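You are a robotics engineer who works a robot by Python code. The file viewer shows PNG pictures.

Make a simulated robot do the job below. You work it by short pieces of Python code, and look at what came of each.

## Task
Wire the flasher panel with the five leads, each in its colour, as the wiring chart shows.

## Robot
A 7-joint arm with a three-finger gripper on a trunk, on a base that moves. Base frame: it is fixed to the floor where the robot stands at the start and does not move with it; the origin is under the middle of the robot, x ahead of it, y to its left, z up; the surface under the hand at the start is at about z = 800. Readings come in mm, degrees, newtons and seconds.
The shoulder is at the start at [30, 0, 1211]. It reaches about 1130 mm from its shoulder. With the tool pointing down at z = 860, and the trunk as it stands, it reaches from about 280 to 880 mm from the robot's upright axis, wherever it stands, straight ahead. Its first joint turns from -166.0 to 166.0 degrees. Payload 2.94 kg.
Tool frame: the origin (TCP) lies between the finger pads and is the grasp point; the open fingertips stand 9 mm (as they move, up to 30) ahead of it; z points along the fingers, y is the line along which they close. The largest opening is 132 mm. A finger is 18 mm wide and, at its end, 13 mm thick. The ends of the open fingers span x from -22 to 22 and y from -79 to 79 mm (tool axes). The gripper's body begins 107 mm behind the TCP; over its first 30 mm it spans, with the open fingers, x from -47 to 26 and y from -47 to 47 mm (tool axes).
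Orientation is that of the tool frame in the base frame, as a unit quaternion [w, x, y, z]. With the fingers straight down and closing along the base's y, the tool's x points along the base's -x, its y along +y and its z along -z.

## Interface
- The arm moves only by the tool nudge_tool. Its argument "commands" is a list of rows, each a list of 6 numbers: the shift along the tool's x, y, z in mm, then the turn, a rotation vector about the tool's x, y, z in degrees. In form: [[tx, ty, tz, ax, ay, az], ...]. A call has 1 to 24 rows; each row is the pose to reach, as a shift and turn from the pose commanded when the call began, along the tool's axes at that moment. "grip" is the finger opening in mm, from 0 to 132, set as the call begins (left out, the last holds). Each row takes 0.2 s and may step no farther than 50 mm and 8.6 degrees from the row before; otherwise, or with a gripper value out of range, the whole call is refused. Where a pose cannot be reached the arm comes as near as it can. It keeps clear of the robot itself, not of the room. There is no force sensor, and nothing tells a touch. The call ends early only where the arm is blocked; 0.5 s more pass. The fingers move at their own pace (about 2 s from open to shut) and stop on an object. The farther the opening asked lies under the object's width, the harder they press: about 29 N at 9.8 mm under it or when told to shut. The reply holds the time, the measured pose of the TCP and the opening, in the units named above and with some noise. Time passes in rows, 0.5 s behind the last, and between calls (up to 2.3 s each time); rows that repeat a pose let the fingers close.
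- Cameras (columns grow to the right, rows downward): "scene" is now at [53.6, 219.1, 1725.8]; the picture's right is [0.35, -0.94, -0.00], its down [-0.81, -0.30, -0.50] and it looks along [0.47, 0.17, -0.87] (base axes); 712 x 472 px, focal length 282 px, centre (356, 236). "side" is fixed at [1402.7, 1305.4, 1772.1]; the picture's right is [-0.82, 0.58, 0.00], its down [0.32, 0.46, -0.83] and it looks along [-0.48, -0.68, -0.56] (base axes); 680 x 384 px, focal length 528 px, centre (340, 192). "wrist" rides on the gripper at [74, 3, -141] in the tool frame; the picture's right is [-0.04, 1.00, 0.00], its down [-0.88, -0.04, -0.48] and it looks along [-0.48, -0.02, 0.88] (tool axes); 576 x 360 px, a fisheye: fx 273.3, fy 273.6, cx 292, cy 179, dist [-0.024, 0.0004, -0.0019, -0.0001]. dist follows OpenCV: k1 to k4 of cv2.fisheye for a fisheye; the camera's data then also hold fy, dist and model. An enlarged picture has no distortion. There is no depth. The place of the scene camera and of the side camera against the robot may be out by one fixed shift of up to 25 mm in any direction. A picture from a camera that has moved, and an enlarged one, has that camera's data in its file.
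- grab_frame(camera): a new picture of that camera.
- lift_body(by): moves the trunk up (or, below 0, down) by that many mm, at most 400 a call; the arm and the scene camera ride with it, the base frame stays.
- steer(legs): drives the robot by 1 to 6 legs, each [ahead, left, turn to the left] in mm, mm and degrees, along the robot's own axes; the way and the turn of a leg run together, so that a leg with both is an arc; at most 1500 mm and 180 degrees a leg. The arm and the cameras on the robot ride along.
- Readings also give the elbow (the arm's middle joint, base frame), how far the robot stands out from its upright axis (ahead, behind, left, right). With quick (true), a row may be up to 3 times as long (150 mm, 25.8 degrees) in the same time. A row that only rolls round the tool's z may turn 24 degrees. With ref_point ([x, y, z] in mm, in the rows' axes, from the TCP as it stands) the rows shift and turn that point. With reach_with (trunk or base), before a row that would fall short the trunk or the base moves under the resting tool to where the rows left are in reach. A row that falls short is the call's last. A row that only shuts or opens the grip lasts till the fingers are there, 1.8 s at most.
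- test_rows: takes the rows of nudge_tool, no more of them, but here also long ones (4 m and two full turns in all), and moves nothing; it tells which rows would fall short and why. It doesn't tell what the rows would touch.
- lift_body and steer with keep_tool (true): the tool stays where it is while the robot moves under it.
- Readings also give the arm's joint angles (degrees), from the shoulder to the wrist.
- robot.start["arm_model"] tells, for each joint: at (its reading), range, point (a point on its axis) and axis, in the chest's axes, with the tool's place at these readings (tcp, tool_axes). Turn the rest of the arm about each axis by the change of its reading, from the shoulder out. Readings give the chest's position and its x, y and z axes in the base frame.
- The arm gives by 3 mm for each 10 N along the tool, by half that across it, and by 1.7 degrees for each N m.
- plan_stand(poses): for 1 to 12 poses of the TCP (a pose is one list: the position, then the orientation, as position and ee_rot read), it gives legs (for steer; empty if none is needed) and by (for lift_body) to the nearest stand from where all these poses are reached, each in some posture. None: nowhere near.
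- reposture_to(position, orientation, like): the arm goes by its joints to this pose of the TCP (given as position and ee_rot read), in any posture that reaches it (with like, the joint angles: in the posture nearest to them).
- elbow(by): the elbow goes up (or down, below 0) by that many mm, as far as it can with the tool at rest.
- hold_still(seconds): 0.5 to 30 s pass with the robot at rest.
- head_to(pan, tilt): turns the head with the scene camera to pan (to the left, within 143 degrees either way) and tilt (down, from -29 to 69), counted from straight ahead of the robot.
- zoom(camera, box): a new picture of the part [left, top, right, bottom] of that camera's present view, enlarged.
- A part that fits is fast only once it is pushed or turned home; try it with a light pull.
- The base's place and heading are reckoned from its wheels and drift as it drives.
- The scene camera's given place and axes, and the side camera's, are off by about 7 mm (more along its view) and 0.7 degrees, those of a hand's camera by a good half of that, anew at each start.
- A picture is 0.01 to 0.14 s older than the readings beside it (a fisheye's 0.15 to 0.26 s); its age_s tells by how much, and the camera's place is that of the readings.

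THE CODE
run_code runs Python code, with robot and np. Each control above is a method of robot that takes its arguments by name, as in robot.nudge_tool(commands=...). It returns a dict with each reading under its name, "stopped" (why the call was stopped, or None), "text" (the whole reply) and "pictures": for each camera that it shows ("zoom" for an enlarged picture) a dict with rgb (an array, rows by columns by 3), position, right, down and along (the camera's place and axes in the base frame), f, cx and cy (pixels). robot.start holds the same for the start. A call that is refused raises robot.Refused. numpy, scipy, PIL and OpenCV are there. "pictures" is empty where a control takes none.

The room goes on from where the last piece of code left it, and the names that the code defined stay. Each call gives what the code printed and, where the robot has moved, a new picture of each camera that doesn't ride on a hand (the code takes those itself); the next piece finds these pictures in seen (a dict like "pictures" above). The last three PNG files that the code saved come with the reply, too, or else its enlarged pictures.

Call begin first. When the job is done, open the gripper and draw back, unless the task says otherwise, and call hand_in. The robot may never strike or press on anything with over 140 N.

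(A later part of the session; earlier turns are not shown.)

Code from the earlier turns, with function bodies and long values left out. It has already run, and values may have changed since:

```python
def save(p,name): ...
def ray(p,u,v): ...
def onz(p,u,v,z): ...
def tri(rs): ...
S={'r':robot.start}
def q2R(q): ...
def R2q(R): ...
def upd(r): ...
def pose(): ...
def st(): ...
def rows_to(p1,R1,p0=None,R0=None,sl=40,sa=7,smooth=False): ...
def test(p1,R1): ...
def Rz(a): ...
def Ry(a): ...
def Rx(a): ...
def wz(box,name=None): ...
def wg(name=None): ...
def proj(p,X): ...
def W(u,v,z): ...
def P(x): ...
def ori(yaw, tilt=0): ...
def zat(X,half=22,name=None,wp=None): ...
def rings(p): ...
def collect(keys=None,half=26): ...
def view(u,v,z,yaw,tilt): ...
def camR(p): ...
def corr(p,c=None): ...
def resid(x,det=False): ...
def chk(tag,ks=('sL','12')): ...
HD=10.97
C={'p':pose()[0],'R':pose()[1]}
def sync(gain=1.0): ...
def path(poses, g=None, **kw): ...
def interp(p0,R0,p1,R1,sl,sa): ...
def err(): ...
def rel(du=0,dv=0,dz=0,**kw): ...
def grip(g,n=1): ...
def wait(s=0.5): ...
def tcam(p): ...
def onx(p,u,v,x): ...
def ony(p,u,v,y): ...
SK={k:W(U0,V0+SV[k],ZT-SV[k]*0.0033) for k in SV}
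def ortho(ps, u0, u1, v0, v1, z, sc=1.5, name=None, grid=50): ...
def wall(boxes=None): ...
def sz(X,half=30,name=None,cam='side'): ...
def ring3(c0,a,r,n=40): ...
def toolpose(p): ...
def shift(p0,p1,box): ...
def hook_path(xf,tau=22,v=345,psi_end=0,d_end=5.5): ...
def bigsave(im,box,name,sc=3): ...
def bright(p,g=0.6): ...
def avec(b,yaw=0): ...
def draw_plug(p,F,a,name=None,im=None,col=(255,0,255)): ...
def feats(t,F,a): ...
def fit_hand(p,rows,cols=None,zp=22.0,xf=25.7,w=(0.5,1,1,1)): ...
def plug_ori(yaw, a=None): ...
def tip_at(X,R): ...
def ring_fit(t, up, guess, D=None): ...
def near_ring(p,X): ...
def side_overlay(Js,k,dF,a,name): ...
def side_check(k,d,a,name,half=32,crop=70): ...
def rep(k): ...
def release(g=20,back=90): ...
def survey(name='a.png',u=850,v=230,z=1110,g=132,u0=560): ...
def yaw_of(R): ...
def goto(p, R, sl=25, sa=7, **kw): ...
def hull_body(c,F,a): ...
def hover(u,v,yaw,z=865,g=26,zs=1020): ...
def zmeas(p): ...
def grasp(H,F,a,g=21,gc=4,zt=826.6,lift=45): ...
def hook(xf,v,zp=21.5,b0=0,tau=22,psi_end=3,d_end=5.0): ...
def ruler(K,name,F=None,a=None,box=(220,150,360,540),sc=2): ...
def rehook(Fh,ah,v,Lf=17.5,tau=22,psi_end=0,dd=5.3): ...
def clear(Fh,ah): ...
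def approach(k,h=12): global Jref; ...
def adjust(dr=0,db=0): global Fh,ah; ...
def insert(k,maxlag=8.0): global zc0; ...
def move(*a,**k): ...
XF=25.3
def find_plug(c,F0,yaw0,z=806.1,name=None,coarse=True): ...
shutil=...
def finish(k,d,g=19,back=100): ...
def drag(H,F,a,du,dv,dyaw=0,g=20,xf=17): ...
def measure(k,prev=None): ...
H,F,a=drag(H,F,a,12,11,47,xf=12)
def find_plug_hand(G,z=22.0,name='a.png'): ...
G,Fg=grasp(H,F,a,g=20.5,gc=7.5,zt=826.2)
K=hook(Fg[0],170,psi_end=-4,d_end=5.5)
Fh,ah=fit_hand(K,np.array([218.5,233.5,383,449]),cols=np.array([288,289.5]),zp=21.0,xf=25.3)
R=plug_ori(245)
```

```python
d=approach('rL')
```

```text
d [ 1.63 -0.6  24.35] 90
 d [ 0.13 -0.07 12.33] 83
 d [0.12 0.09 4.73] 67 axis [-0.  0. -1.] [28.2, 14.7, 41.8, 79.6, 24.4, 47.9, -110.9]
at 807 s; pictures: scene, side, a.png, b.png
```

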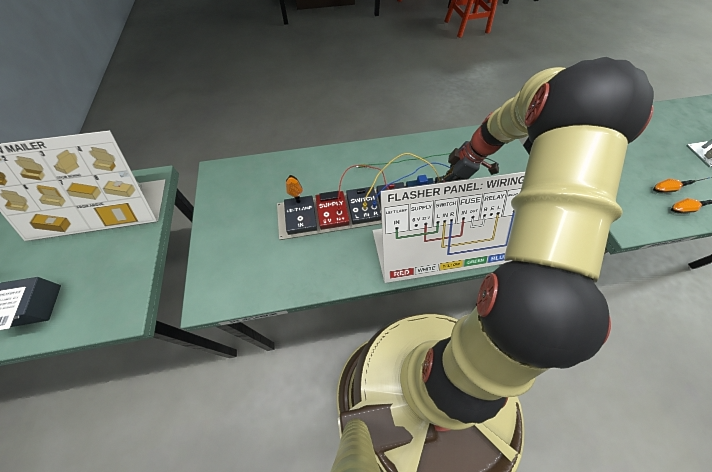

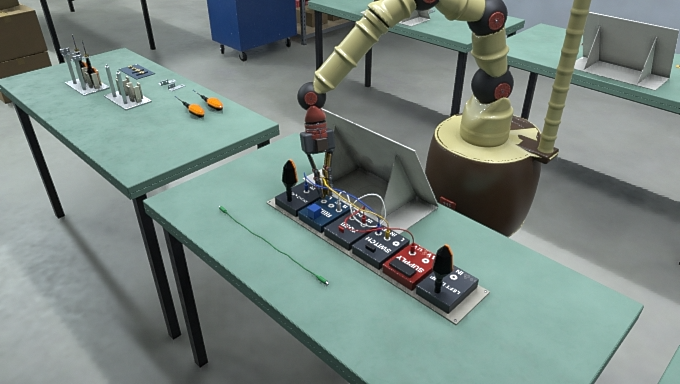

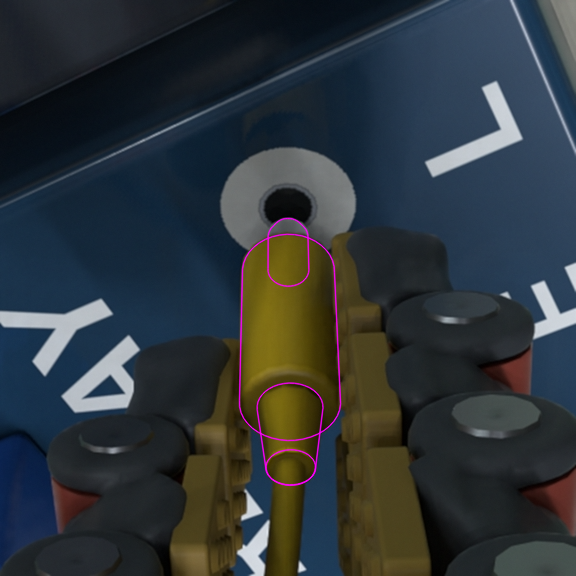

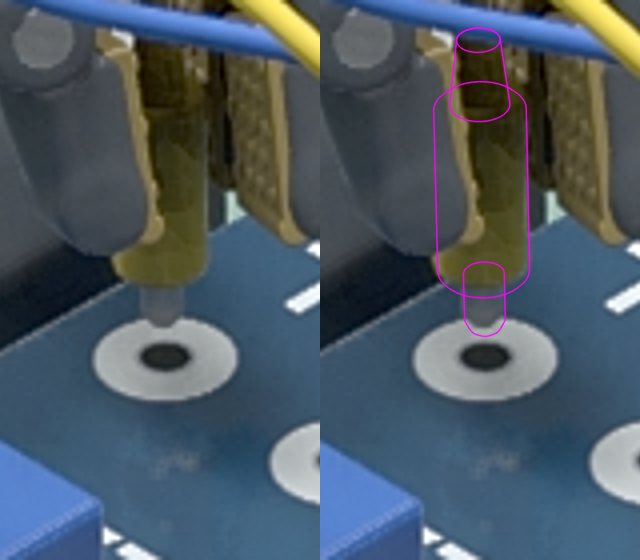

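```python
adjust(-1.1,0)
d=insert('rL')
```

```text
d [-0.65  0.36  1.07] 61
cmd -1.8 [ 0.08 -0.04 -0.64] 57 [ 0.55  0.33 -1.41] [0.17 0.06 0.99] 11.5
cmd -4.3 [ 0.12  0.01 -2.09] 55 [ 0.48 -0.57  0.79] [ 0.19 -0.18  0.99] 11.5
cmd -6.8 [ 0.1   0.02 -3.59] 54 [-0.66 -0.65  1.69] [ 0.24 -0.15  0.98] 11.5
cmd -9.3 [ 0.12  0.02 -5.12] 52 [-0.08  0.76  3.09] [0.09 0.12 0.98] 11.5
cmd -11.8 [ 0.08 -0.01 -8.08] 48 [ 0.71 -0.41  2.49] [-0.52 -0.19  0.96] 11.5
cmd -13.6 [ 0.13  0.08 -9.23] 47 [1.08 0.44 3.19] [-0.56  0.09  0.95] 11.5
cmd -15.4 [ 0.18  0.12 -9.35] 47 [1.27 0.4  4.99] [-0.36  0.11  0.95] 11.5
 bottomed
at 816 s; pictures: scene, side, a.png, b.png
```

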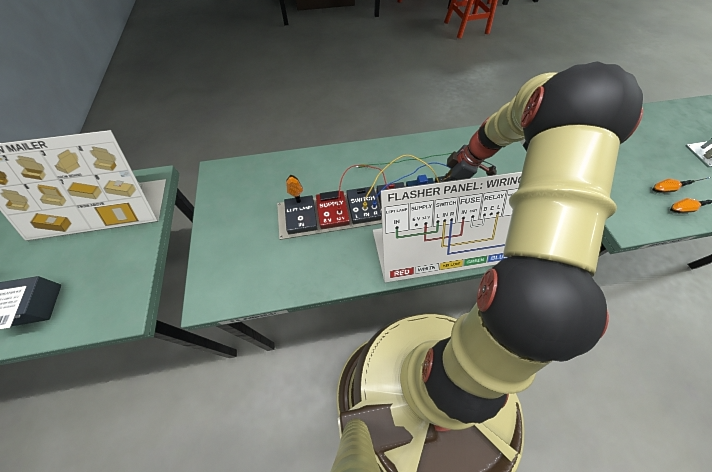

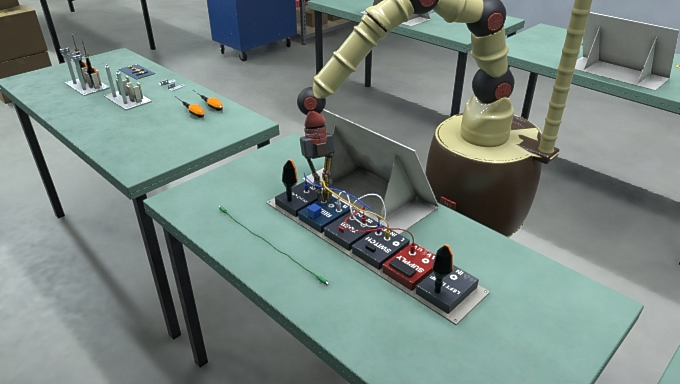

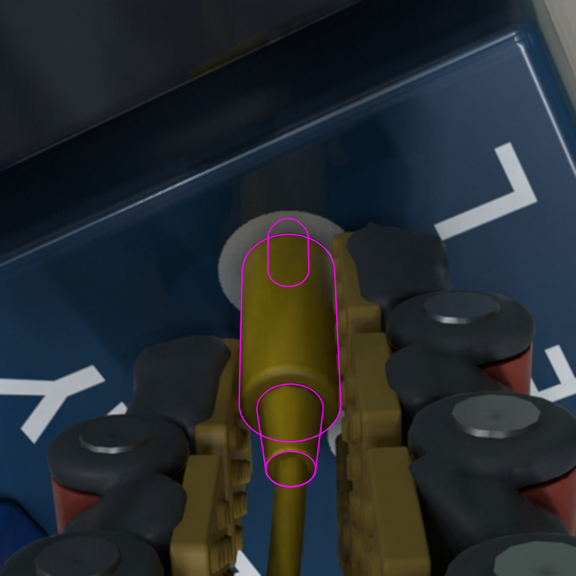

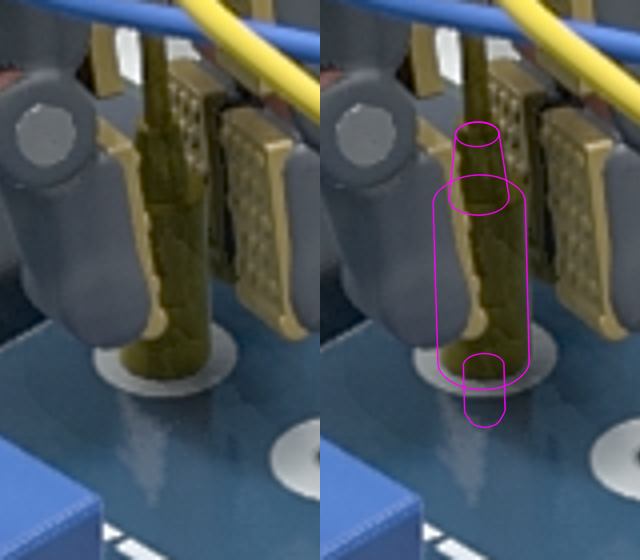

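```python
finish('rL',d,g=18,back=40); rel(du=6,dz=115,sl=15)
ps=survey(u=880,z=1130); sz(W(740,250,860),65,'b.png');
```

```text
cmd -7.9 [ 0.18  0.15 -9.37] 47 [ 1.29  0.5  -2.48] [-0.54 -0.23  0.95] 11.5
at 830 s; pictures: scene, side, a.png, b.png
```

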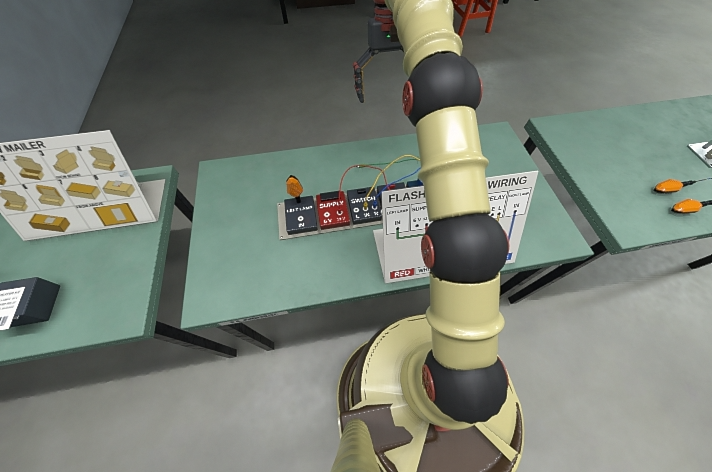

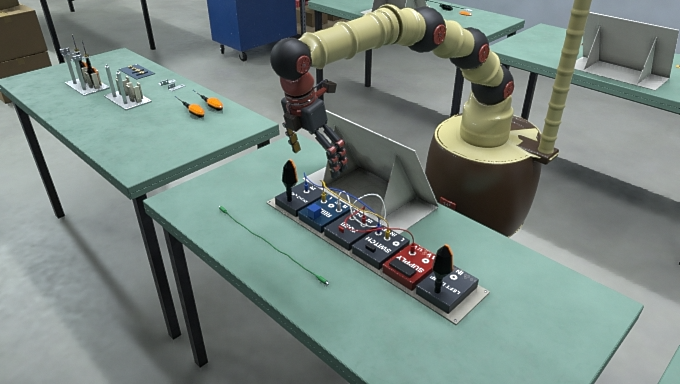

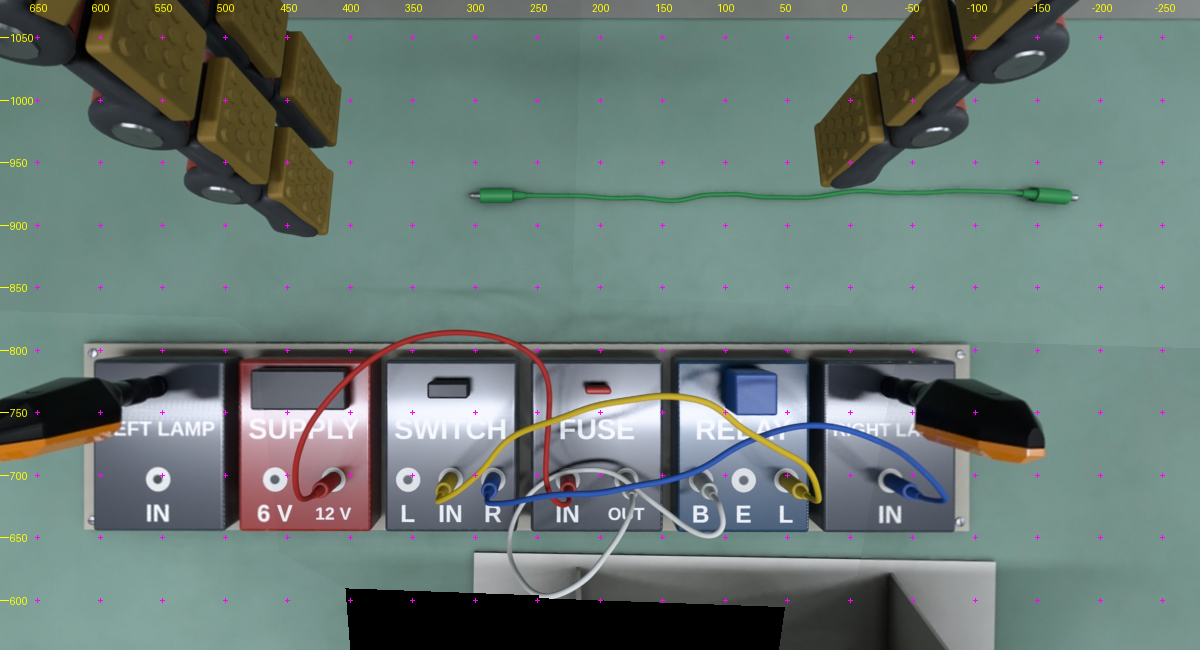

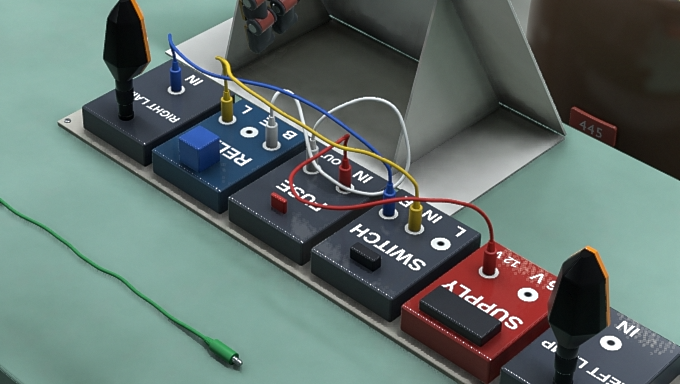

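```python
H,F,a=hover(924,297,90,g=24,zs=1020); st()
```

```text
plug [922.55 295.74 806.1 ] 89.94390055543322 q 0.5742346982995243
t 835.8 p [856.0, 442.0, 864.4] q [0.001, 0.635, 0.772, -0.002] open 24.1 J [-0.5, 45.7, 24.1, 50.2, -0.2, 59.9, 89.8] elb [478.1, 367.3, 1307.4] base [71.6, 289.2, 10.4] stop None
at 836 s; pictures: scene, side, a.png
```

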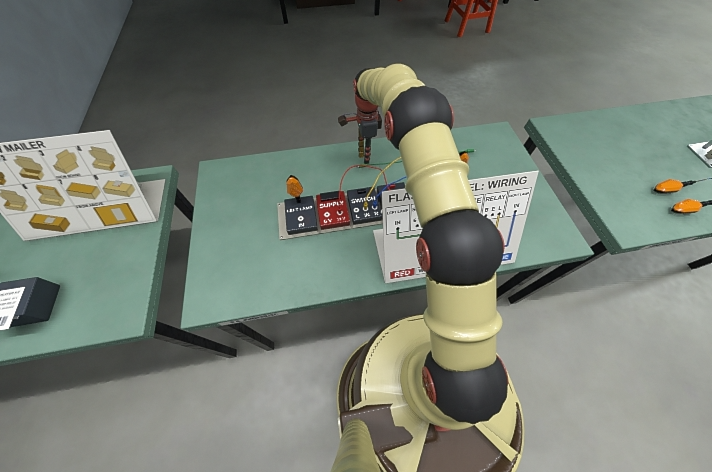

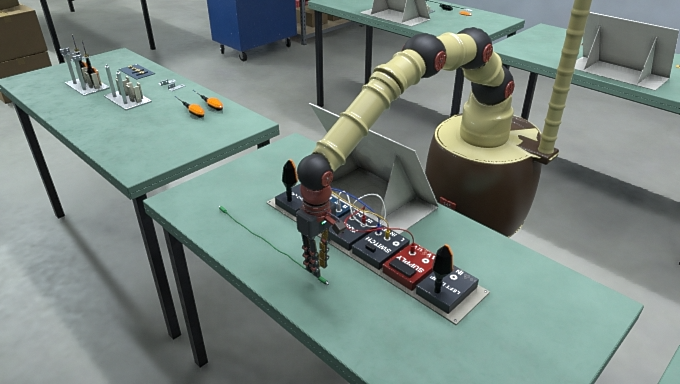

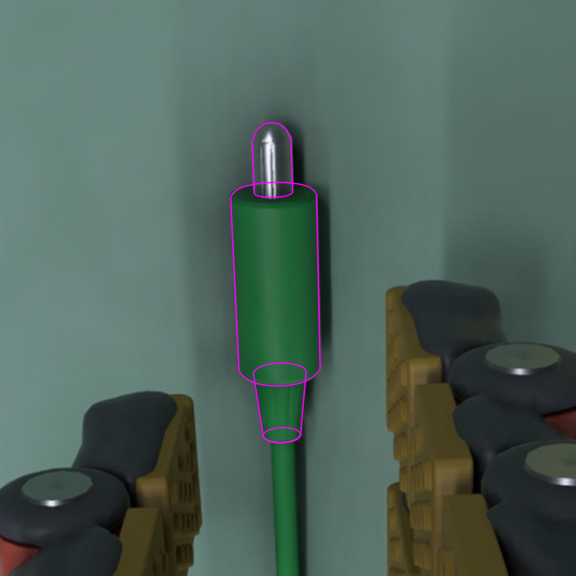

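```python
G,Fg=grasp(H,F,a,g=20,gc=7.5,zt=826.2)
if S['r']['opening']>11:
    move(W(912,570,890),ori(90,0),sl=15); 
    move(W(905,440,960),ori(120,0),sl=15,sa=6,hold=0); move(W(895,260,970),ori(170,0),sl=15,sa=6,hold=0); move(W(872,175,950),ori(180,8),sl=15,sa=6,hold=0); move(W(850,172,905),ori(180,15),sl=12,sa=6)
    sz(W(850,220,850),70,'b.png'); st()
```

```text
off [0.17 1.11 0.  ] z 835.6 q 0.54
 off [0.23 0.12 0.  ] z 831.3 q 0.5
 z 828.9 827.2 [-0.7 -1.4 -1.1]
 open 12.0 828.0
 lifted 6 12.0 [ 0.09 -0.51  0.97]
 lifted 12.0 [ 0.04 -0.59  0.77]
 in hand [23.74 -0.51 22.  ] q 0.63
t 860.9 p [800.9, 331.6, 904.6] q [0.13, -0.094, 0.987, 0.01] open 12.0 J [8.4, 21.4, 35.2, 74.9, 4.0, 33.4, -12.0] elb [389.4, 304.1, 1409.5] base [71.6, 289.2, 10.4] stop None
at 862 s; pictures: scene, side, a.png, b.png
```

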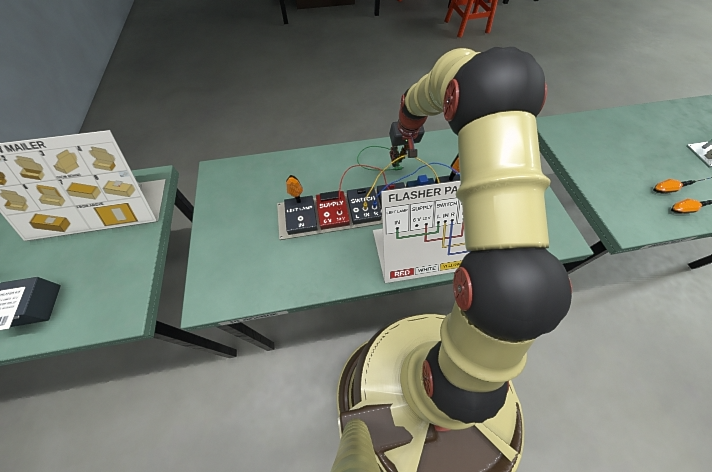

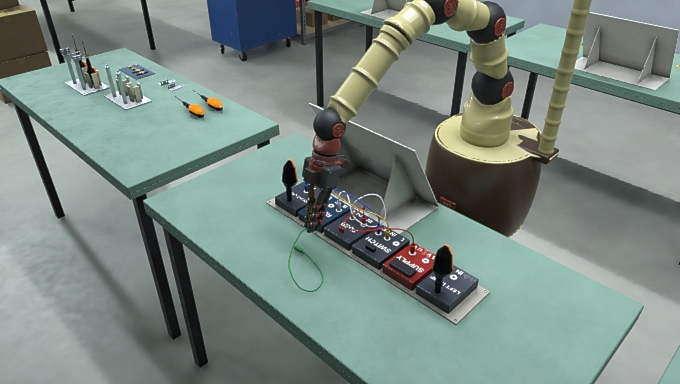

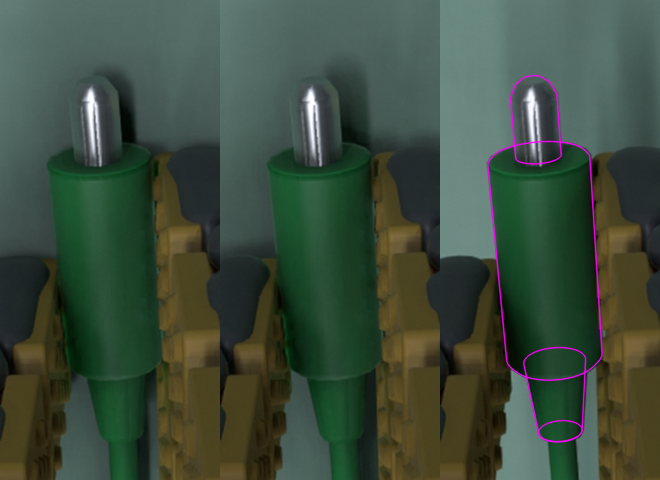

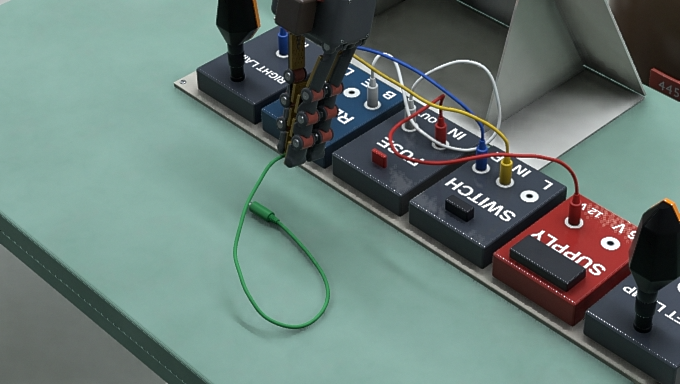

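```python
K=hook(Fg[0],172,psi_end=-7,d_end=5.5); st(); ruler(K,'a.png'); sz(pose()[0]-[0,0,25],70,'b.png');
```

```text
off [ 0.68 -0.48 -1.38] [ 1.15 -1.84 -0.54]
 opening 12.0 [ 2.44  0.78 -0.43]
 opening 11.5
t 876.8 p [757.5, 324.2, 907.3] q [0.191, -0.093, 0.977, 0.016] open 11.5 J [9.5, 10.9, 41.3, 85.7, 10.6, 20.3, -19.3] elb [346.5, 298.7, 1436.5] base [71.6, 289.2, 10.4] stop None
at 879 s; pictures: scene, side, a.png, b.png
```

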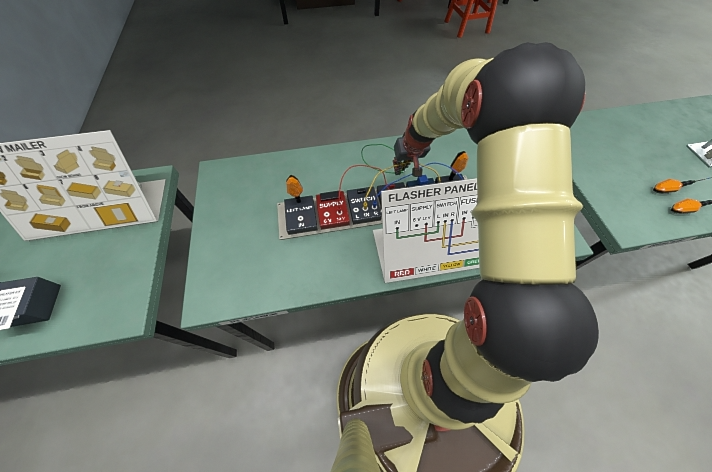

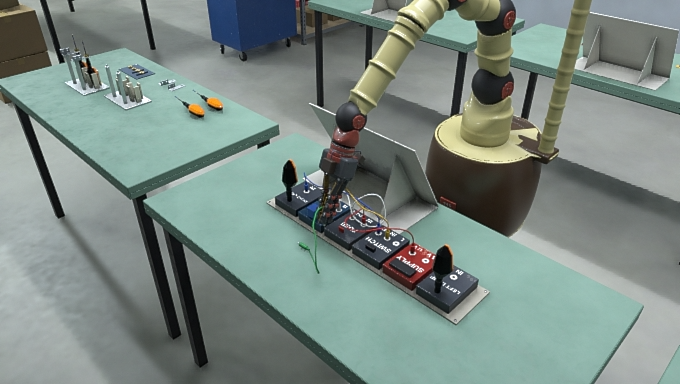

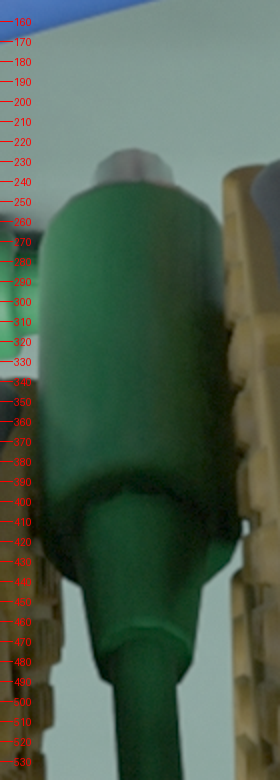

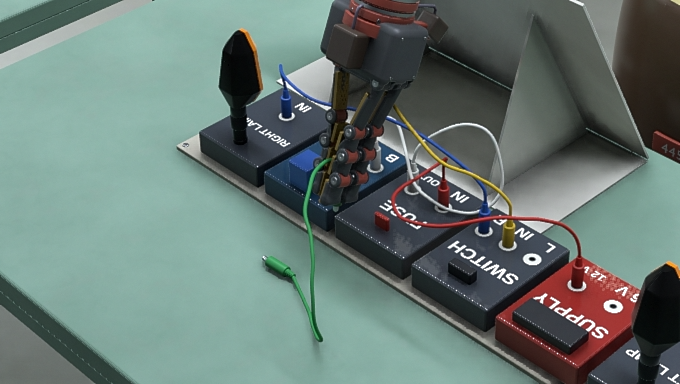

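```python
Fh,ah=fit_hand(K,np.array([224,239.5,394,462]),cols=np.array([286,290]),zp=20.8,xf=23.7); print(clear(Fh,ah)); ruler(K,'c.png',Fh,ah)
wg('a.png'); sz(W(760,170,930),45,'b.png',cam='scene');
```

```text
fit [13.67 36.98 71.21 -0.11 -1.  ] res [-0.74  0.59 -0.42  0.19 -0.1  -0.06 -0.33  0.04 -0.03] pivot [ 8.13  0.19 20.7 ]
6.200346335961858
at 879 s; pictures: c.png, a.png, b.png
```

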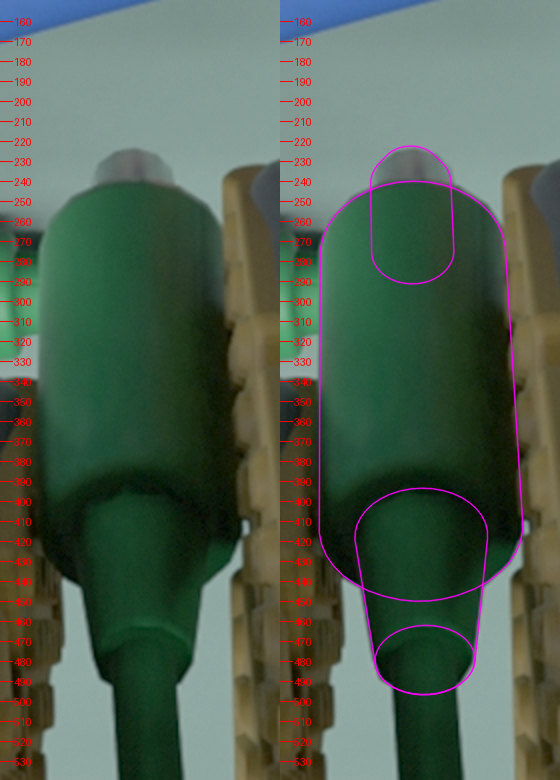

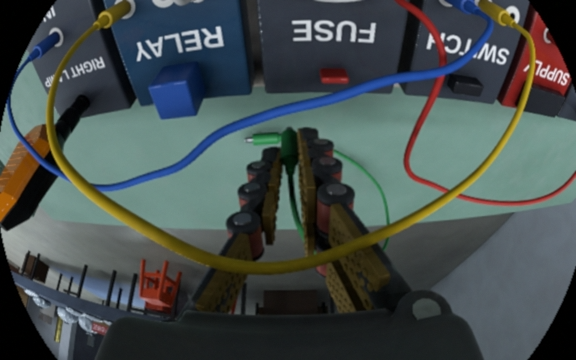

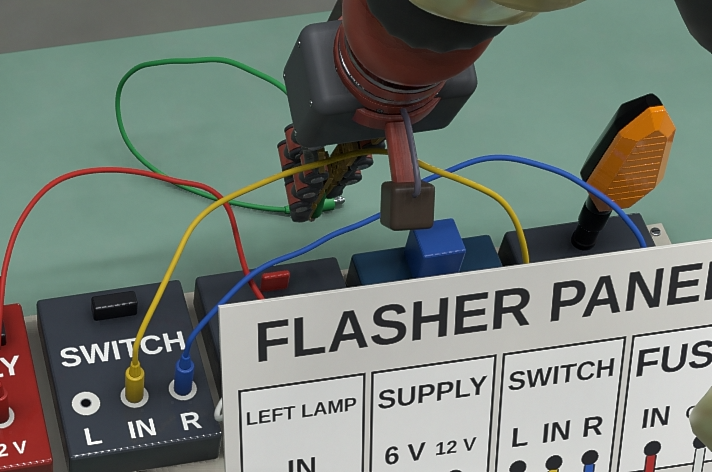

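```python
move(tip_at(W(850,180,930),C['R']),C['R'],sl=12,hold=0); move(tip_at(W(865,260,965),plug_ori(150)),plug_ori(150),sl=12,sa=6,hold=0)
R=plug_ori(110); move(tip_at(W(820,350,965),R),R,sl=12,sa=6,hold=0); move(tip_at(W(712,354,945),R),R,sl=12,hold=0); move(tip_at(SK['sL']+[0,0,45],R),R,sl=10); wait(); st()
wz([200,40,400,240],'a.png'); sz(W(780,300,860),70,'b.png');
```

```text
t 892.1 p [625.9, 473.3, 926.4] q [0.147, 0.486, 0.858, -0.075] open 11.5 J [-17.2, 5.8, 42.6, 87.9, -27.2, 44.8, 106.4] elb [295.8, 397.2, 1453.0] base [71.6, 289.2, 10.4] stop None
at 892 s; pictures: scene, side, a.png, b.png
```

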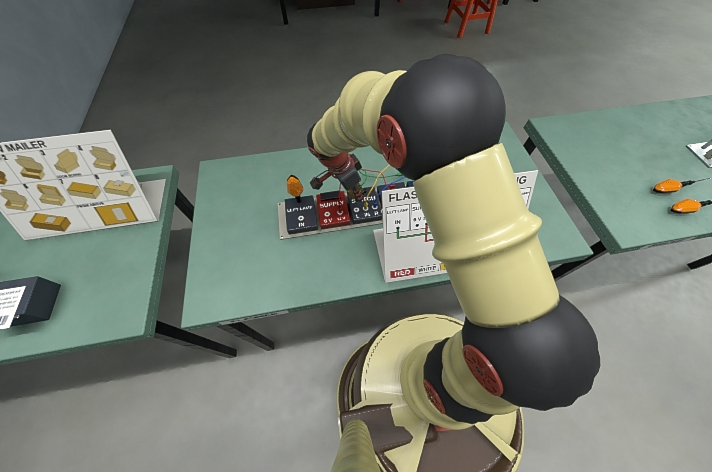

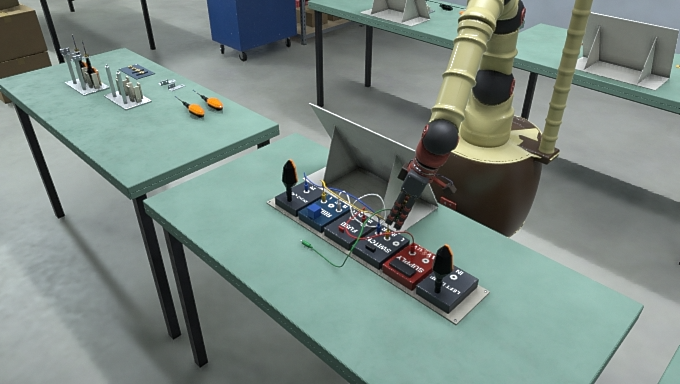

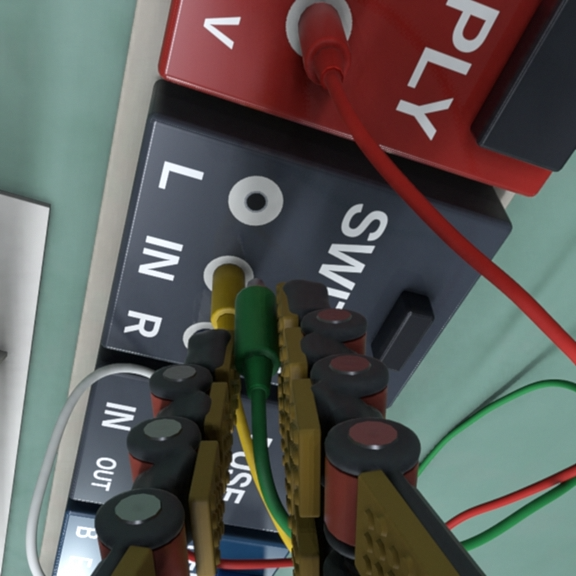

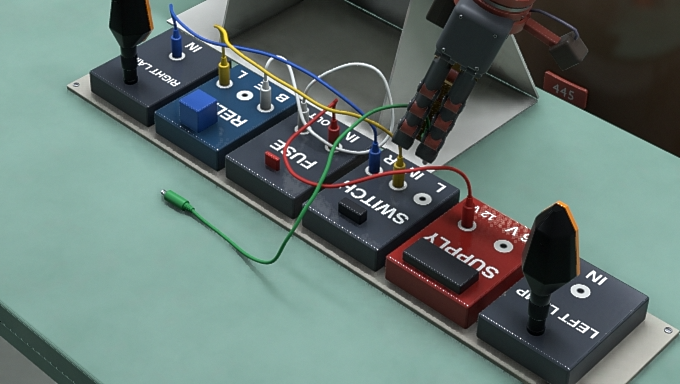

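```python
d=approach('sL'); sz(SK['sL']+[0,0,25],32,'c.png');
```

```text
d [-0.88 -1.56 23.1 ] 90
 d [-0.31 -0.52 12.19] 84
 d [ 0.53 -0.19  4.64] 70 axis [-0. -0. -1.] [-17.3, 8.5, 44.7, 86.8, -29.0, 41.5, 109.0]
at 898 s; pictures: scene, side, a.png, b.png, c.png
```

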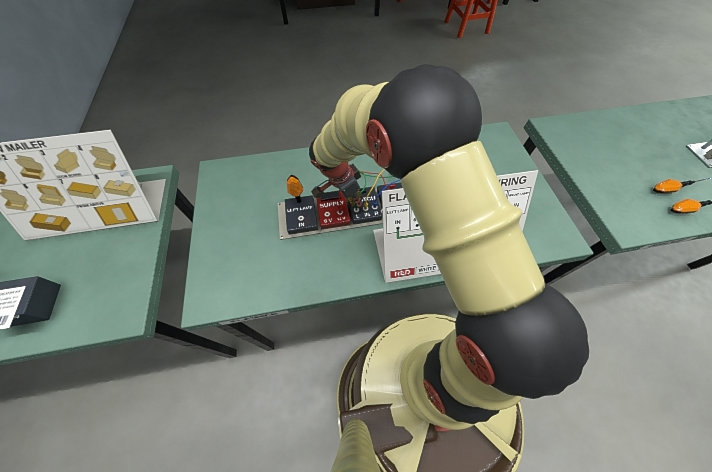

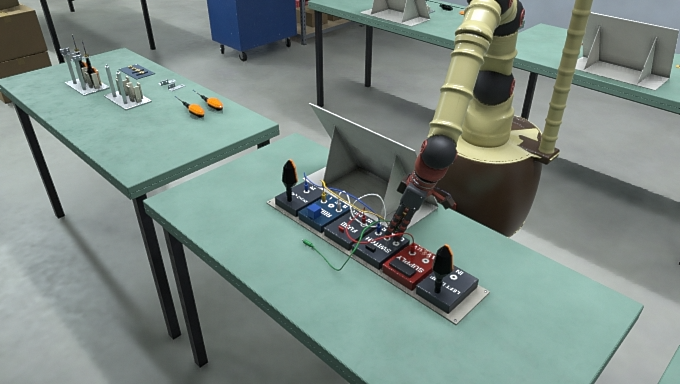

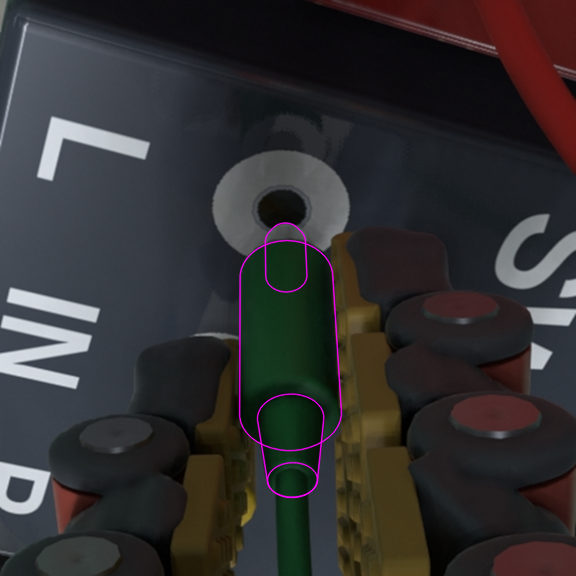

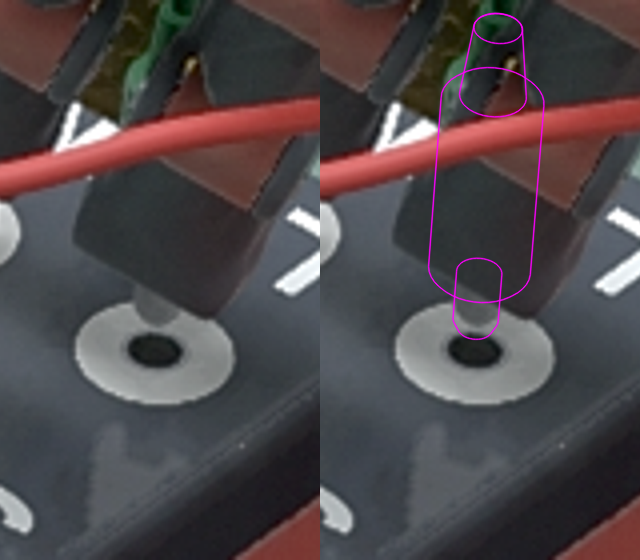

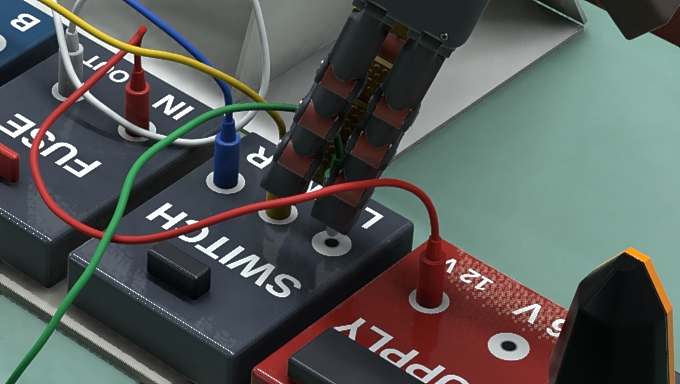

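```python
d=insert('sL')
```

```text
d [0.21 0.08 2.43] 63
cmd -1.8 [ 0.04 -0.22 -1.07] 56 [ 0.65 -2.14 -0.15] [-0.01 -0.22  0.99] 11.5
cmd -4.3 [ 0.04 -0.19 -2.98] 53 [-0.19 -1.77  0.15] [-0.11 -0.38  0.97] 11.5
cmd -6.8 [ 0.09 -0.3  -4.33] 52 [-0.33 -1.44  0.75] [-0.24 -0.37  0.97] 11.5
cmd -9.3 [ 0.08 -0.23 -5.16] 50 [ 0.06 -2.03  4.05] [-0.24 -0.04  0.93] 11.5
cmd -11.8 [ 0.18 -0.53 -8.43] 48 [ 0.04 -2.12  2.55] [-0.49  0.06  0.89] 11.5
cmd -13.6 [ 0.23 -0.78 -9.96] 46 [ 0.27 -1.46  3.55] [-0.66 -0.06  0.87] 11.5
cmd -15.4 [  0.23  -0.73 -10.41] 44 [ 0.27 -1.46  4.85] [-0.7  -0.1   0.85] 11.5
cmd -17.2 [  0.24  -0.62 -10.3 ] 44 [ 0.39 -1.38  6.65] [-0.6  -0.06  0.85] 11.5
 bottomed
at 910 s; pictures: scene, side, a.png, b.png
```

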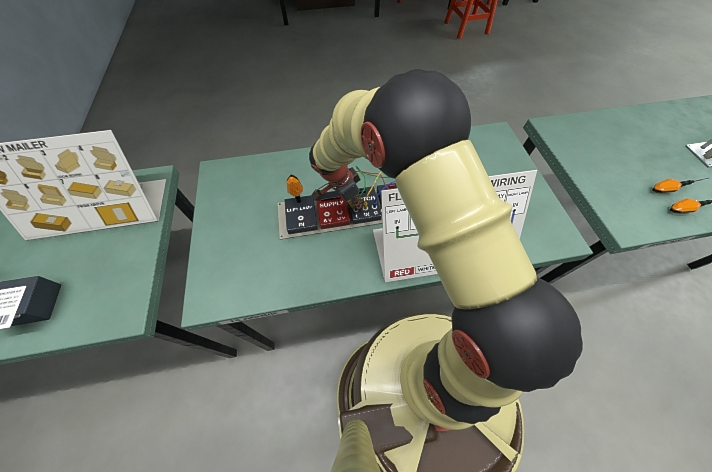

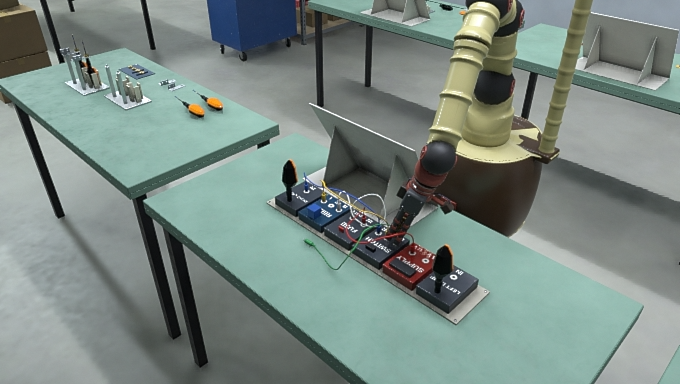

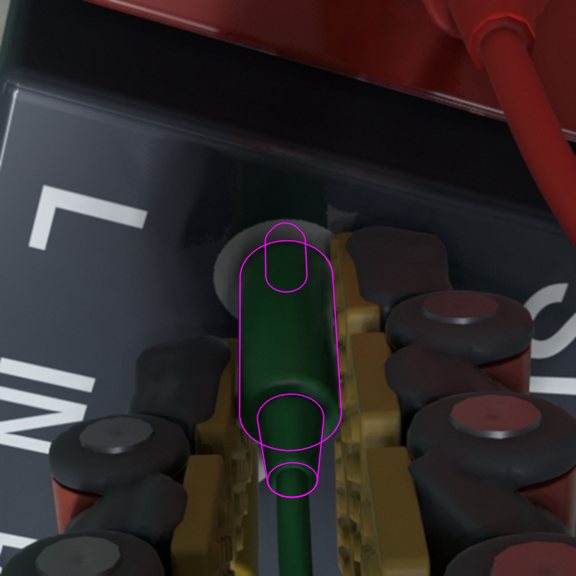

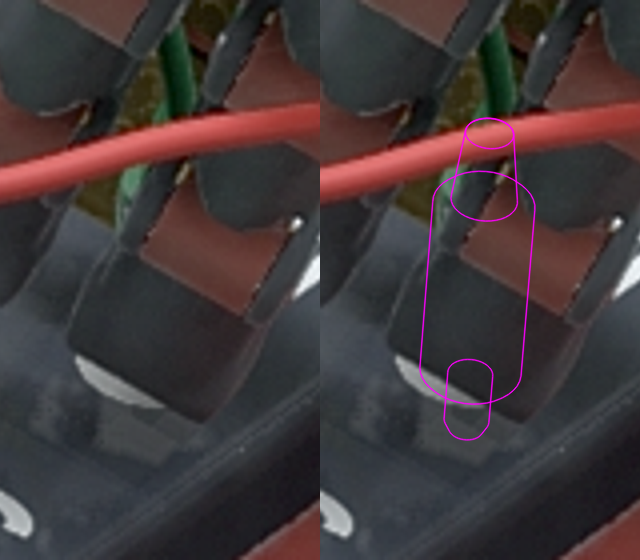

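```python
finish('sL',d,g=18,back=40); rel(dz=115,sl=15)
ps=survey(u=880,z=1130); sz(W(780,290,850),60,'b.png');
```

```text
cmd -8.5 [  0.24  -0.61 -10.27] 44 [ 0.18 -1.44 -2.07] [-0.41  0.21  0.84] 11.5
at 924 s; pictures: scene, side, a.png, b.png
```

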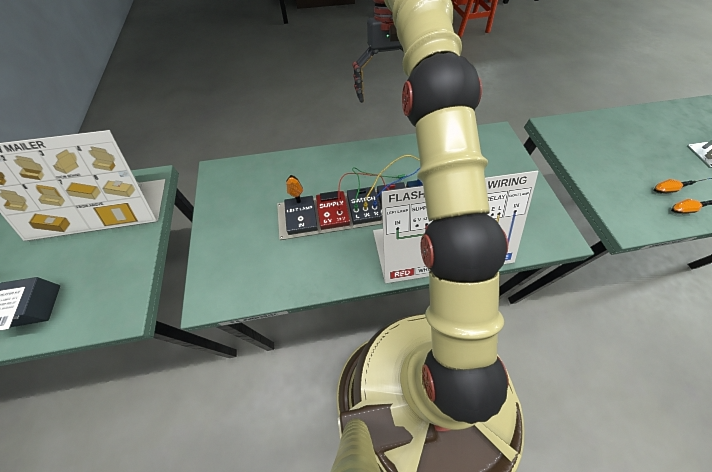

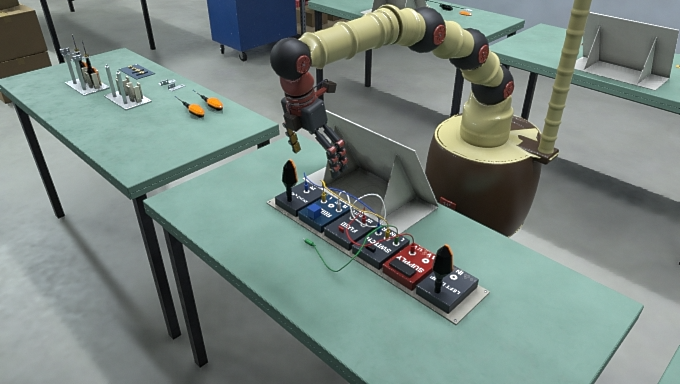

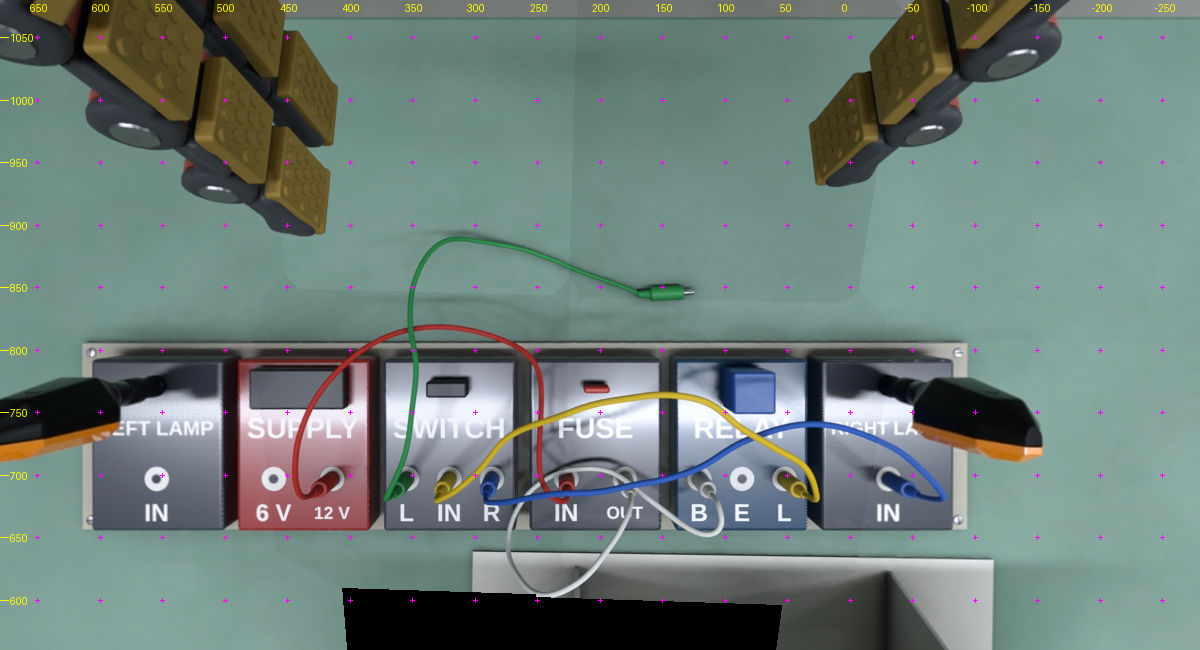

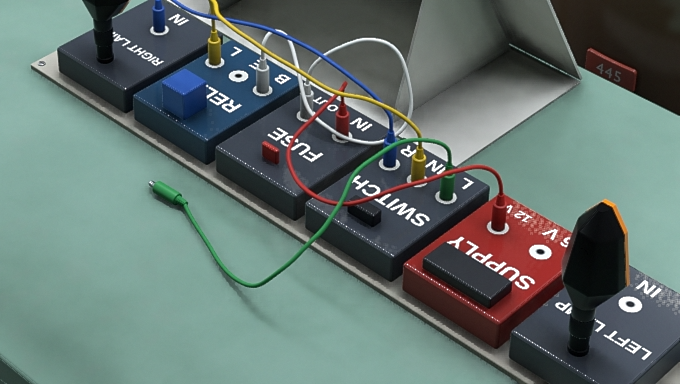

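```python
H,F,a=hover(846,133,270,g=24,zs=1040); shutil.copy('a.png','c.png')
G,Fg=grasp(H,F,a,g=20,gc=7.5,zt=826.2); st(); sz(W(820,220,860),70,'b.png');
```

```text
plug [842.36 133.68 806.1 ] 272.28105651185956 q 0.6334045130291102
 off [-0.13  0.83 -0.  ] z 836.0 q 0.56
 off [ 0.93 -0.13  0.  ] z 831.0 q 0.6
 z 829.7 828.3 [-2.  -2.2 -2.2]
 open 11.7 827.3
 lifted 6 11.7 [-0.21  0.08  0.99]
 lifted 11.7 [-0.15 -0.16  0.93]
 in hand [24.66 -0.03 22.  ] q 0.57
t 942.0 p [798.2, 316.2, 871.9] q [0.0, 0.786, -0.619, 0.0] open 11.7 J [8.9, 33.0, 29.9, 65.1, 0.1, 51.7, -102.1] elb [441.7, 304.7, 1363.7] base [71.6, 289.2, 10.4] stop None
at 942 s; pictures: scene, side, c.png, a.png, b.png
```

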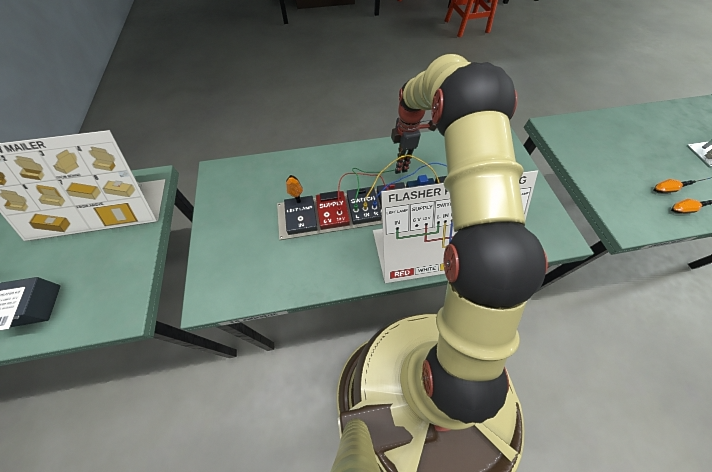

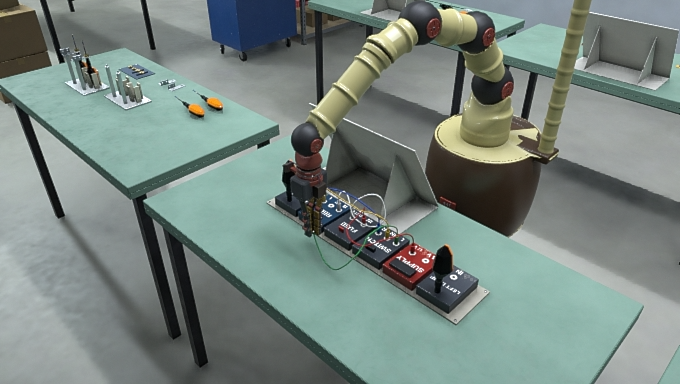

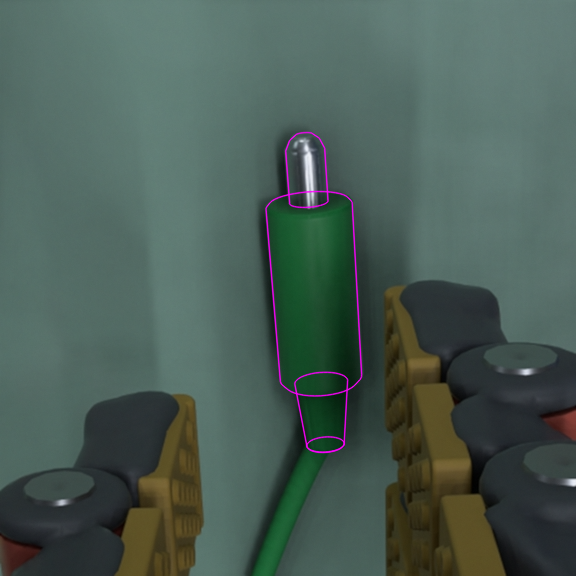

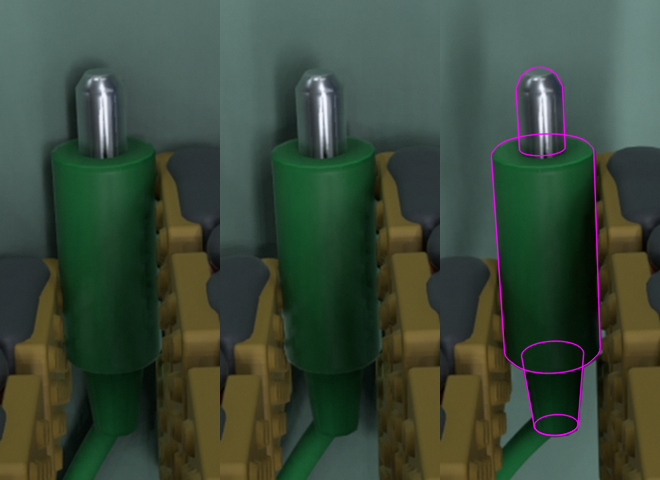

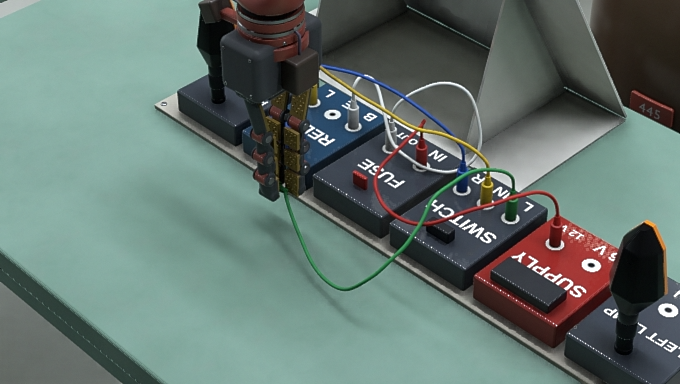

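```python
move(W(870,160,915),ori(250,0),sl=10,sa=5,hold=0); move(W(865,172,915),ori(180,10),sl=10,sa=5,hold=0); move(W(850,172,905),ori(180,15),sl=10,sa=5)
K=hook(Fg[0],172,psi_end=-5,d_end=5.5); st(); ruler(K,'a.png'); sz(pose()[0]-[0,0,25],70,'b.png'); wg('c.png');
```

```text
off [ 0.01 -1.16 -1.77] [ 2.23 -0.08 -0.64]
 opening 12.0 [ 3.37  0.28 -0.43]
 opening 11.6
t 961.3 p [759.1, 324.4, 906.9] q [0.188, -0.094, 0.978, 0.017] open 11.6 J [9.6, 11.4, 40.8, 85.6, 10.5, 20.7, -19.3] elb [347.8, 297.5, 1435.3] base [71.6, 289.2, 10.4] stop None
at 961 s; pictures: scene, side, a.png, b.png, c.png
```

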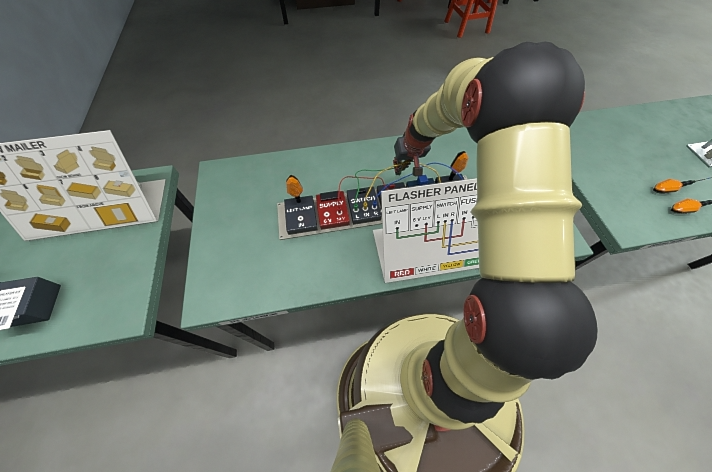

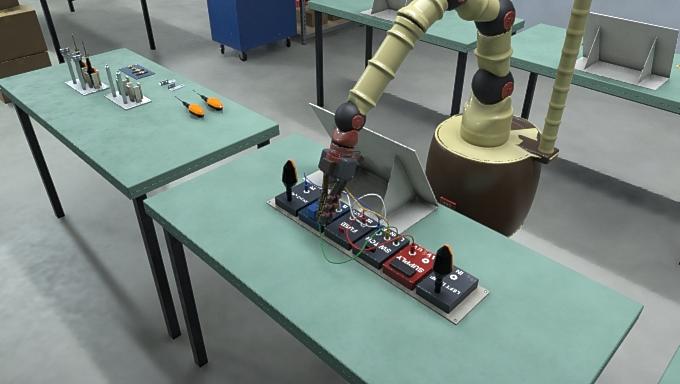

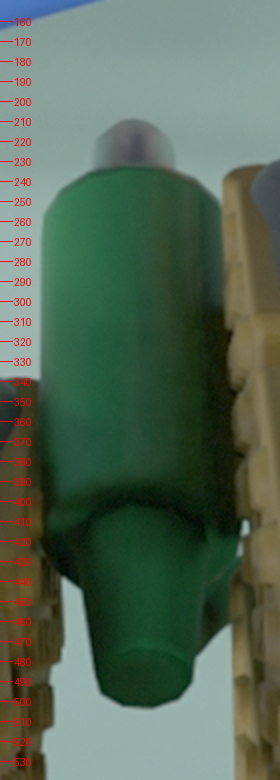

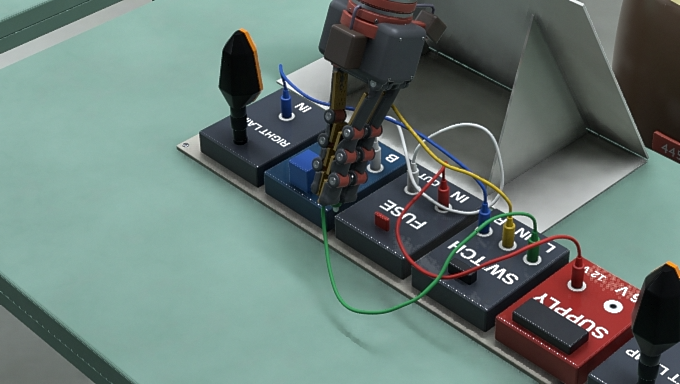

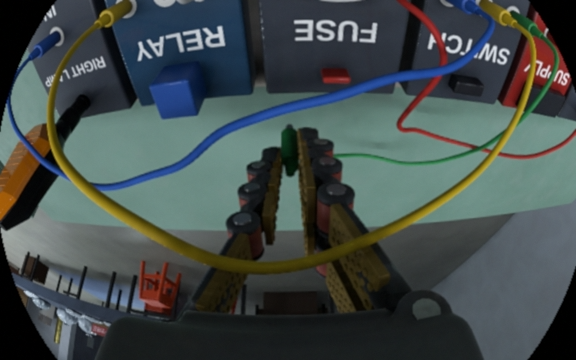

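```python
Fh,ah=fit_hand(K,np.array([209,232.5,400,473]),cols=np.array([285.5,290]),zp=21.0,xf=24.6); print(clear(Fh,ah)); ruler(K,'c.png',Fh,ah)
move(tip_at(W(855,180,925),C['R']),C['R'],sl=12,hold=0); move(tip_at(W(880,280,960),plug_ori(165)),plug_ori(165),sl=12,sa=6,hold=0)
R=plug_ori(135); move(tip_at(W(850,400,970),R),R,sl=12,sa=6,hold=0); move(tip_at(W(765,435,970),R),R,sl=12,hold=0); move(tip_at(W(700,470,950),R),R,sl=12,hold=0); move(tip_at(W(700,530,915),R),R,sl=10,hold=0)
move(tip_at(SK['LL']+[0,0,45],R),R,sl=10); wait(); st()
wz([200,40,400,240],'a.png'); sz(W(730,470,900),75,'b.png');
```

```text
fit [14.86 37.46 65.73 -0.14 -0.96] res [-0.28  0.21 -0.11  0.04 -0.04 -0.07 -0.32  0.04 -0.03] pivot [ 7.42  0.16 20.96]
6.054529506431183
t 976.4 p [586.9, 660.3, 926.8] q [0.203, 0.286, 0.935, -0.055] open 11.6 J [-36.7, 10.5, 43.5, 80.1, -33.9, 46.2, 105.0] elb [267.5, 479.2, 1429.7] base [71.6, 289.2, 10.4] stop None
at 976 s; pictures: scene, side, c.png, a.png, b.png
```

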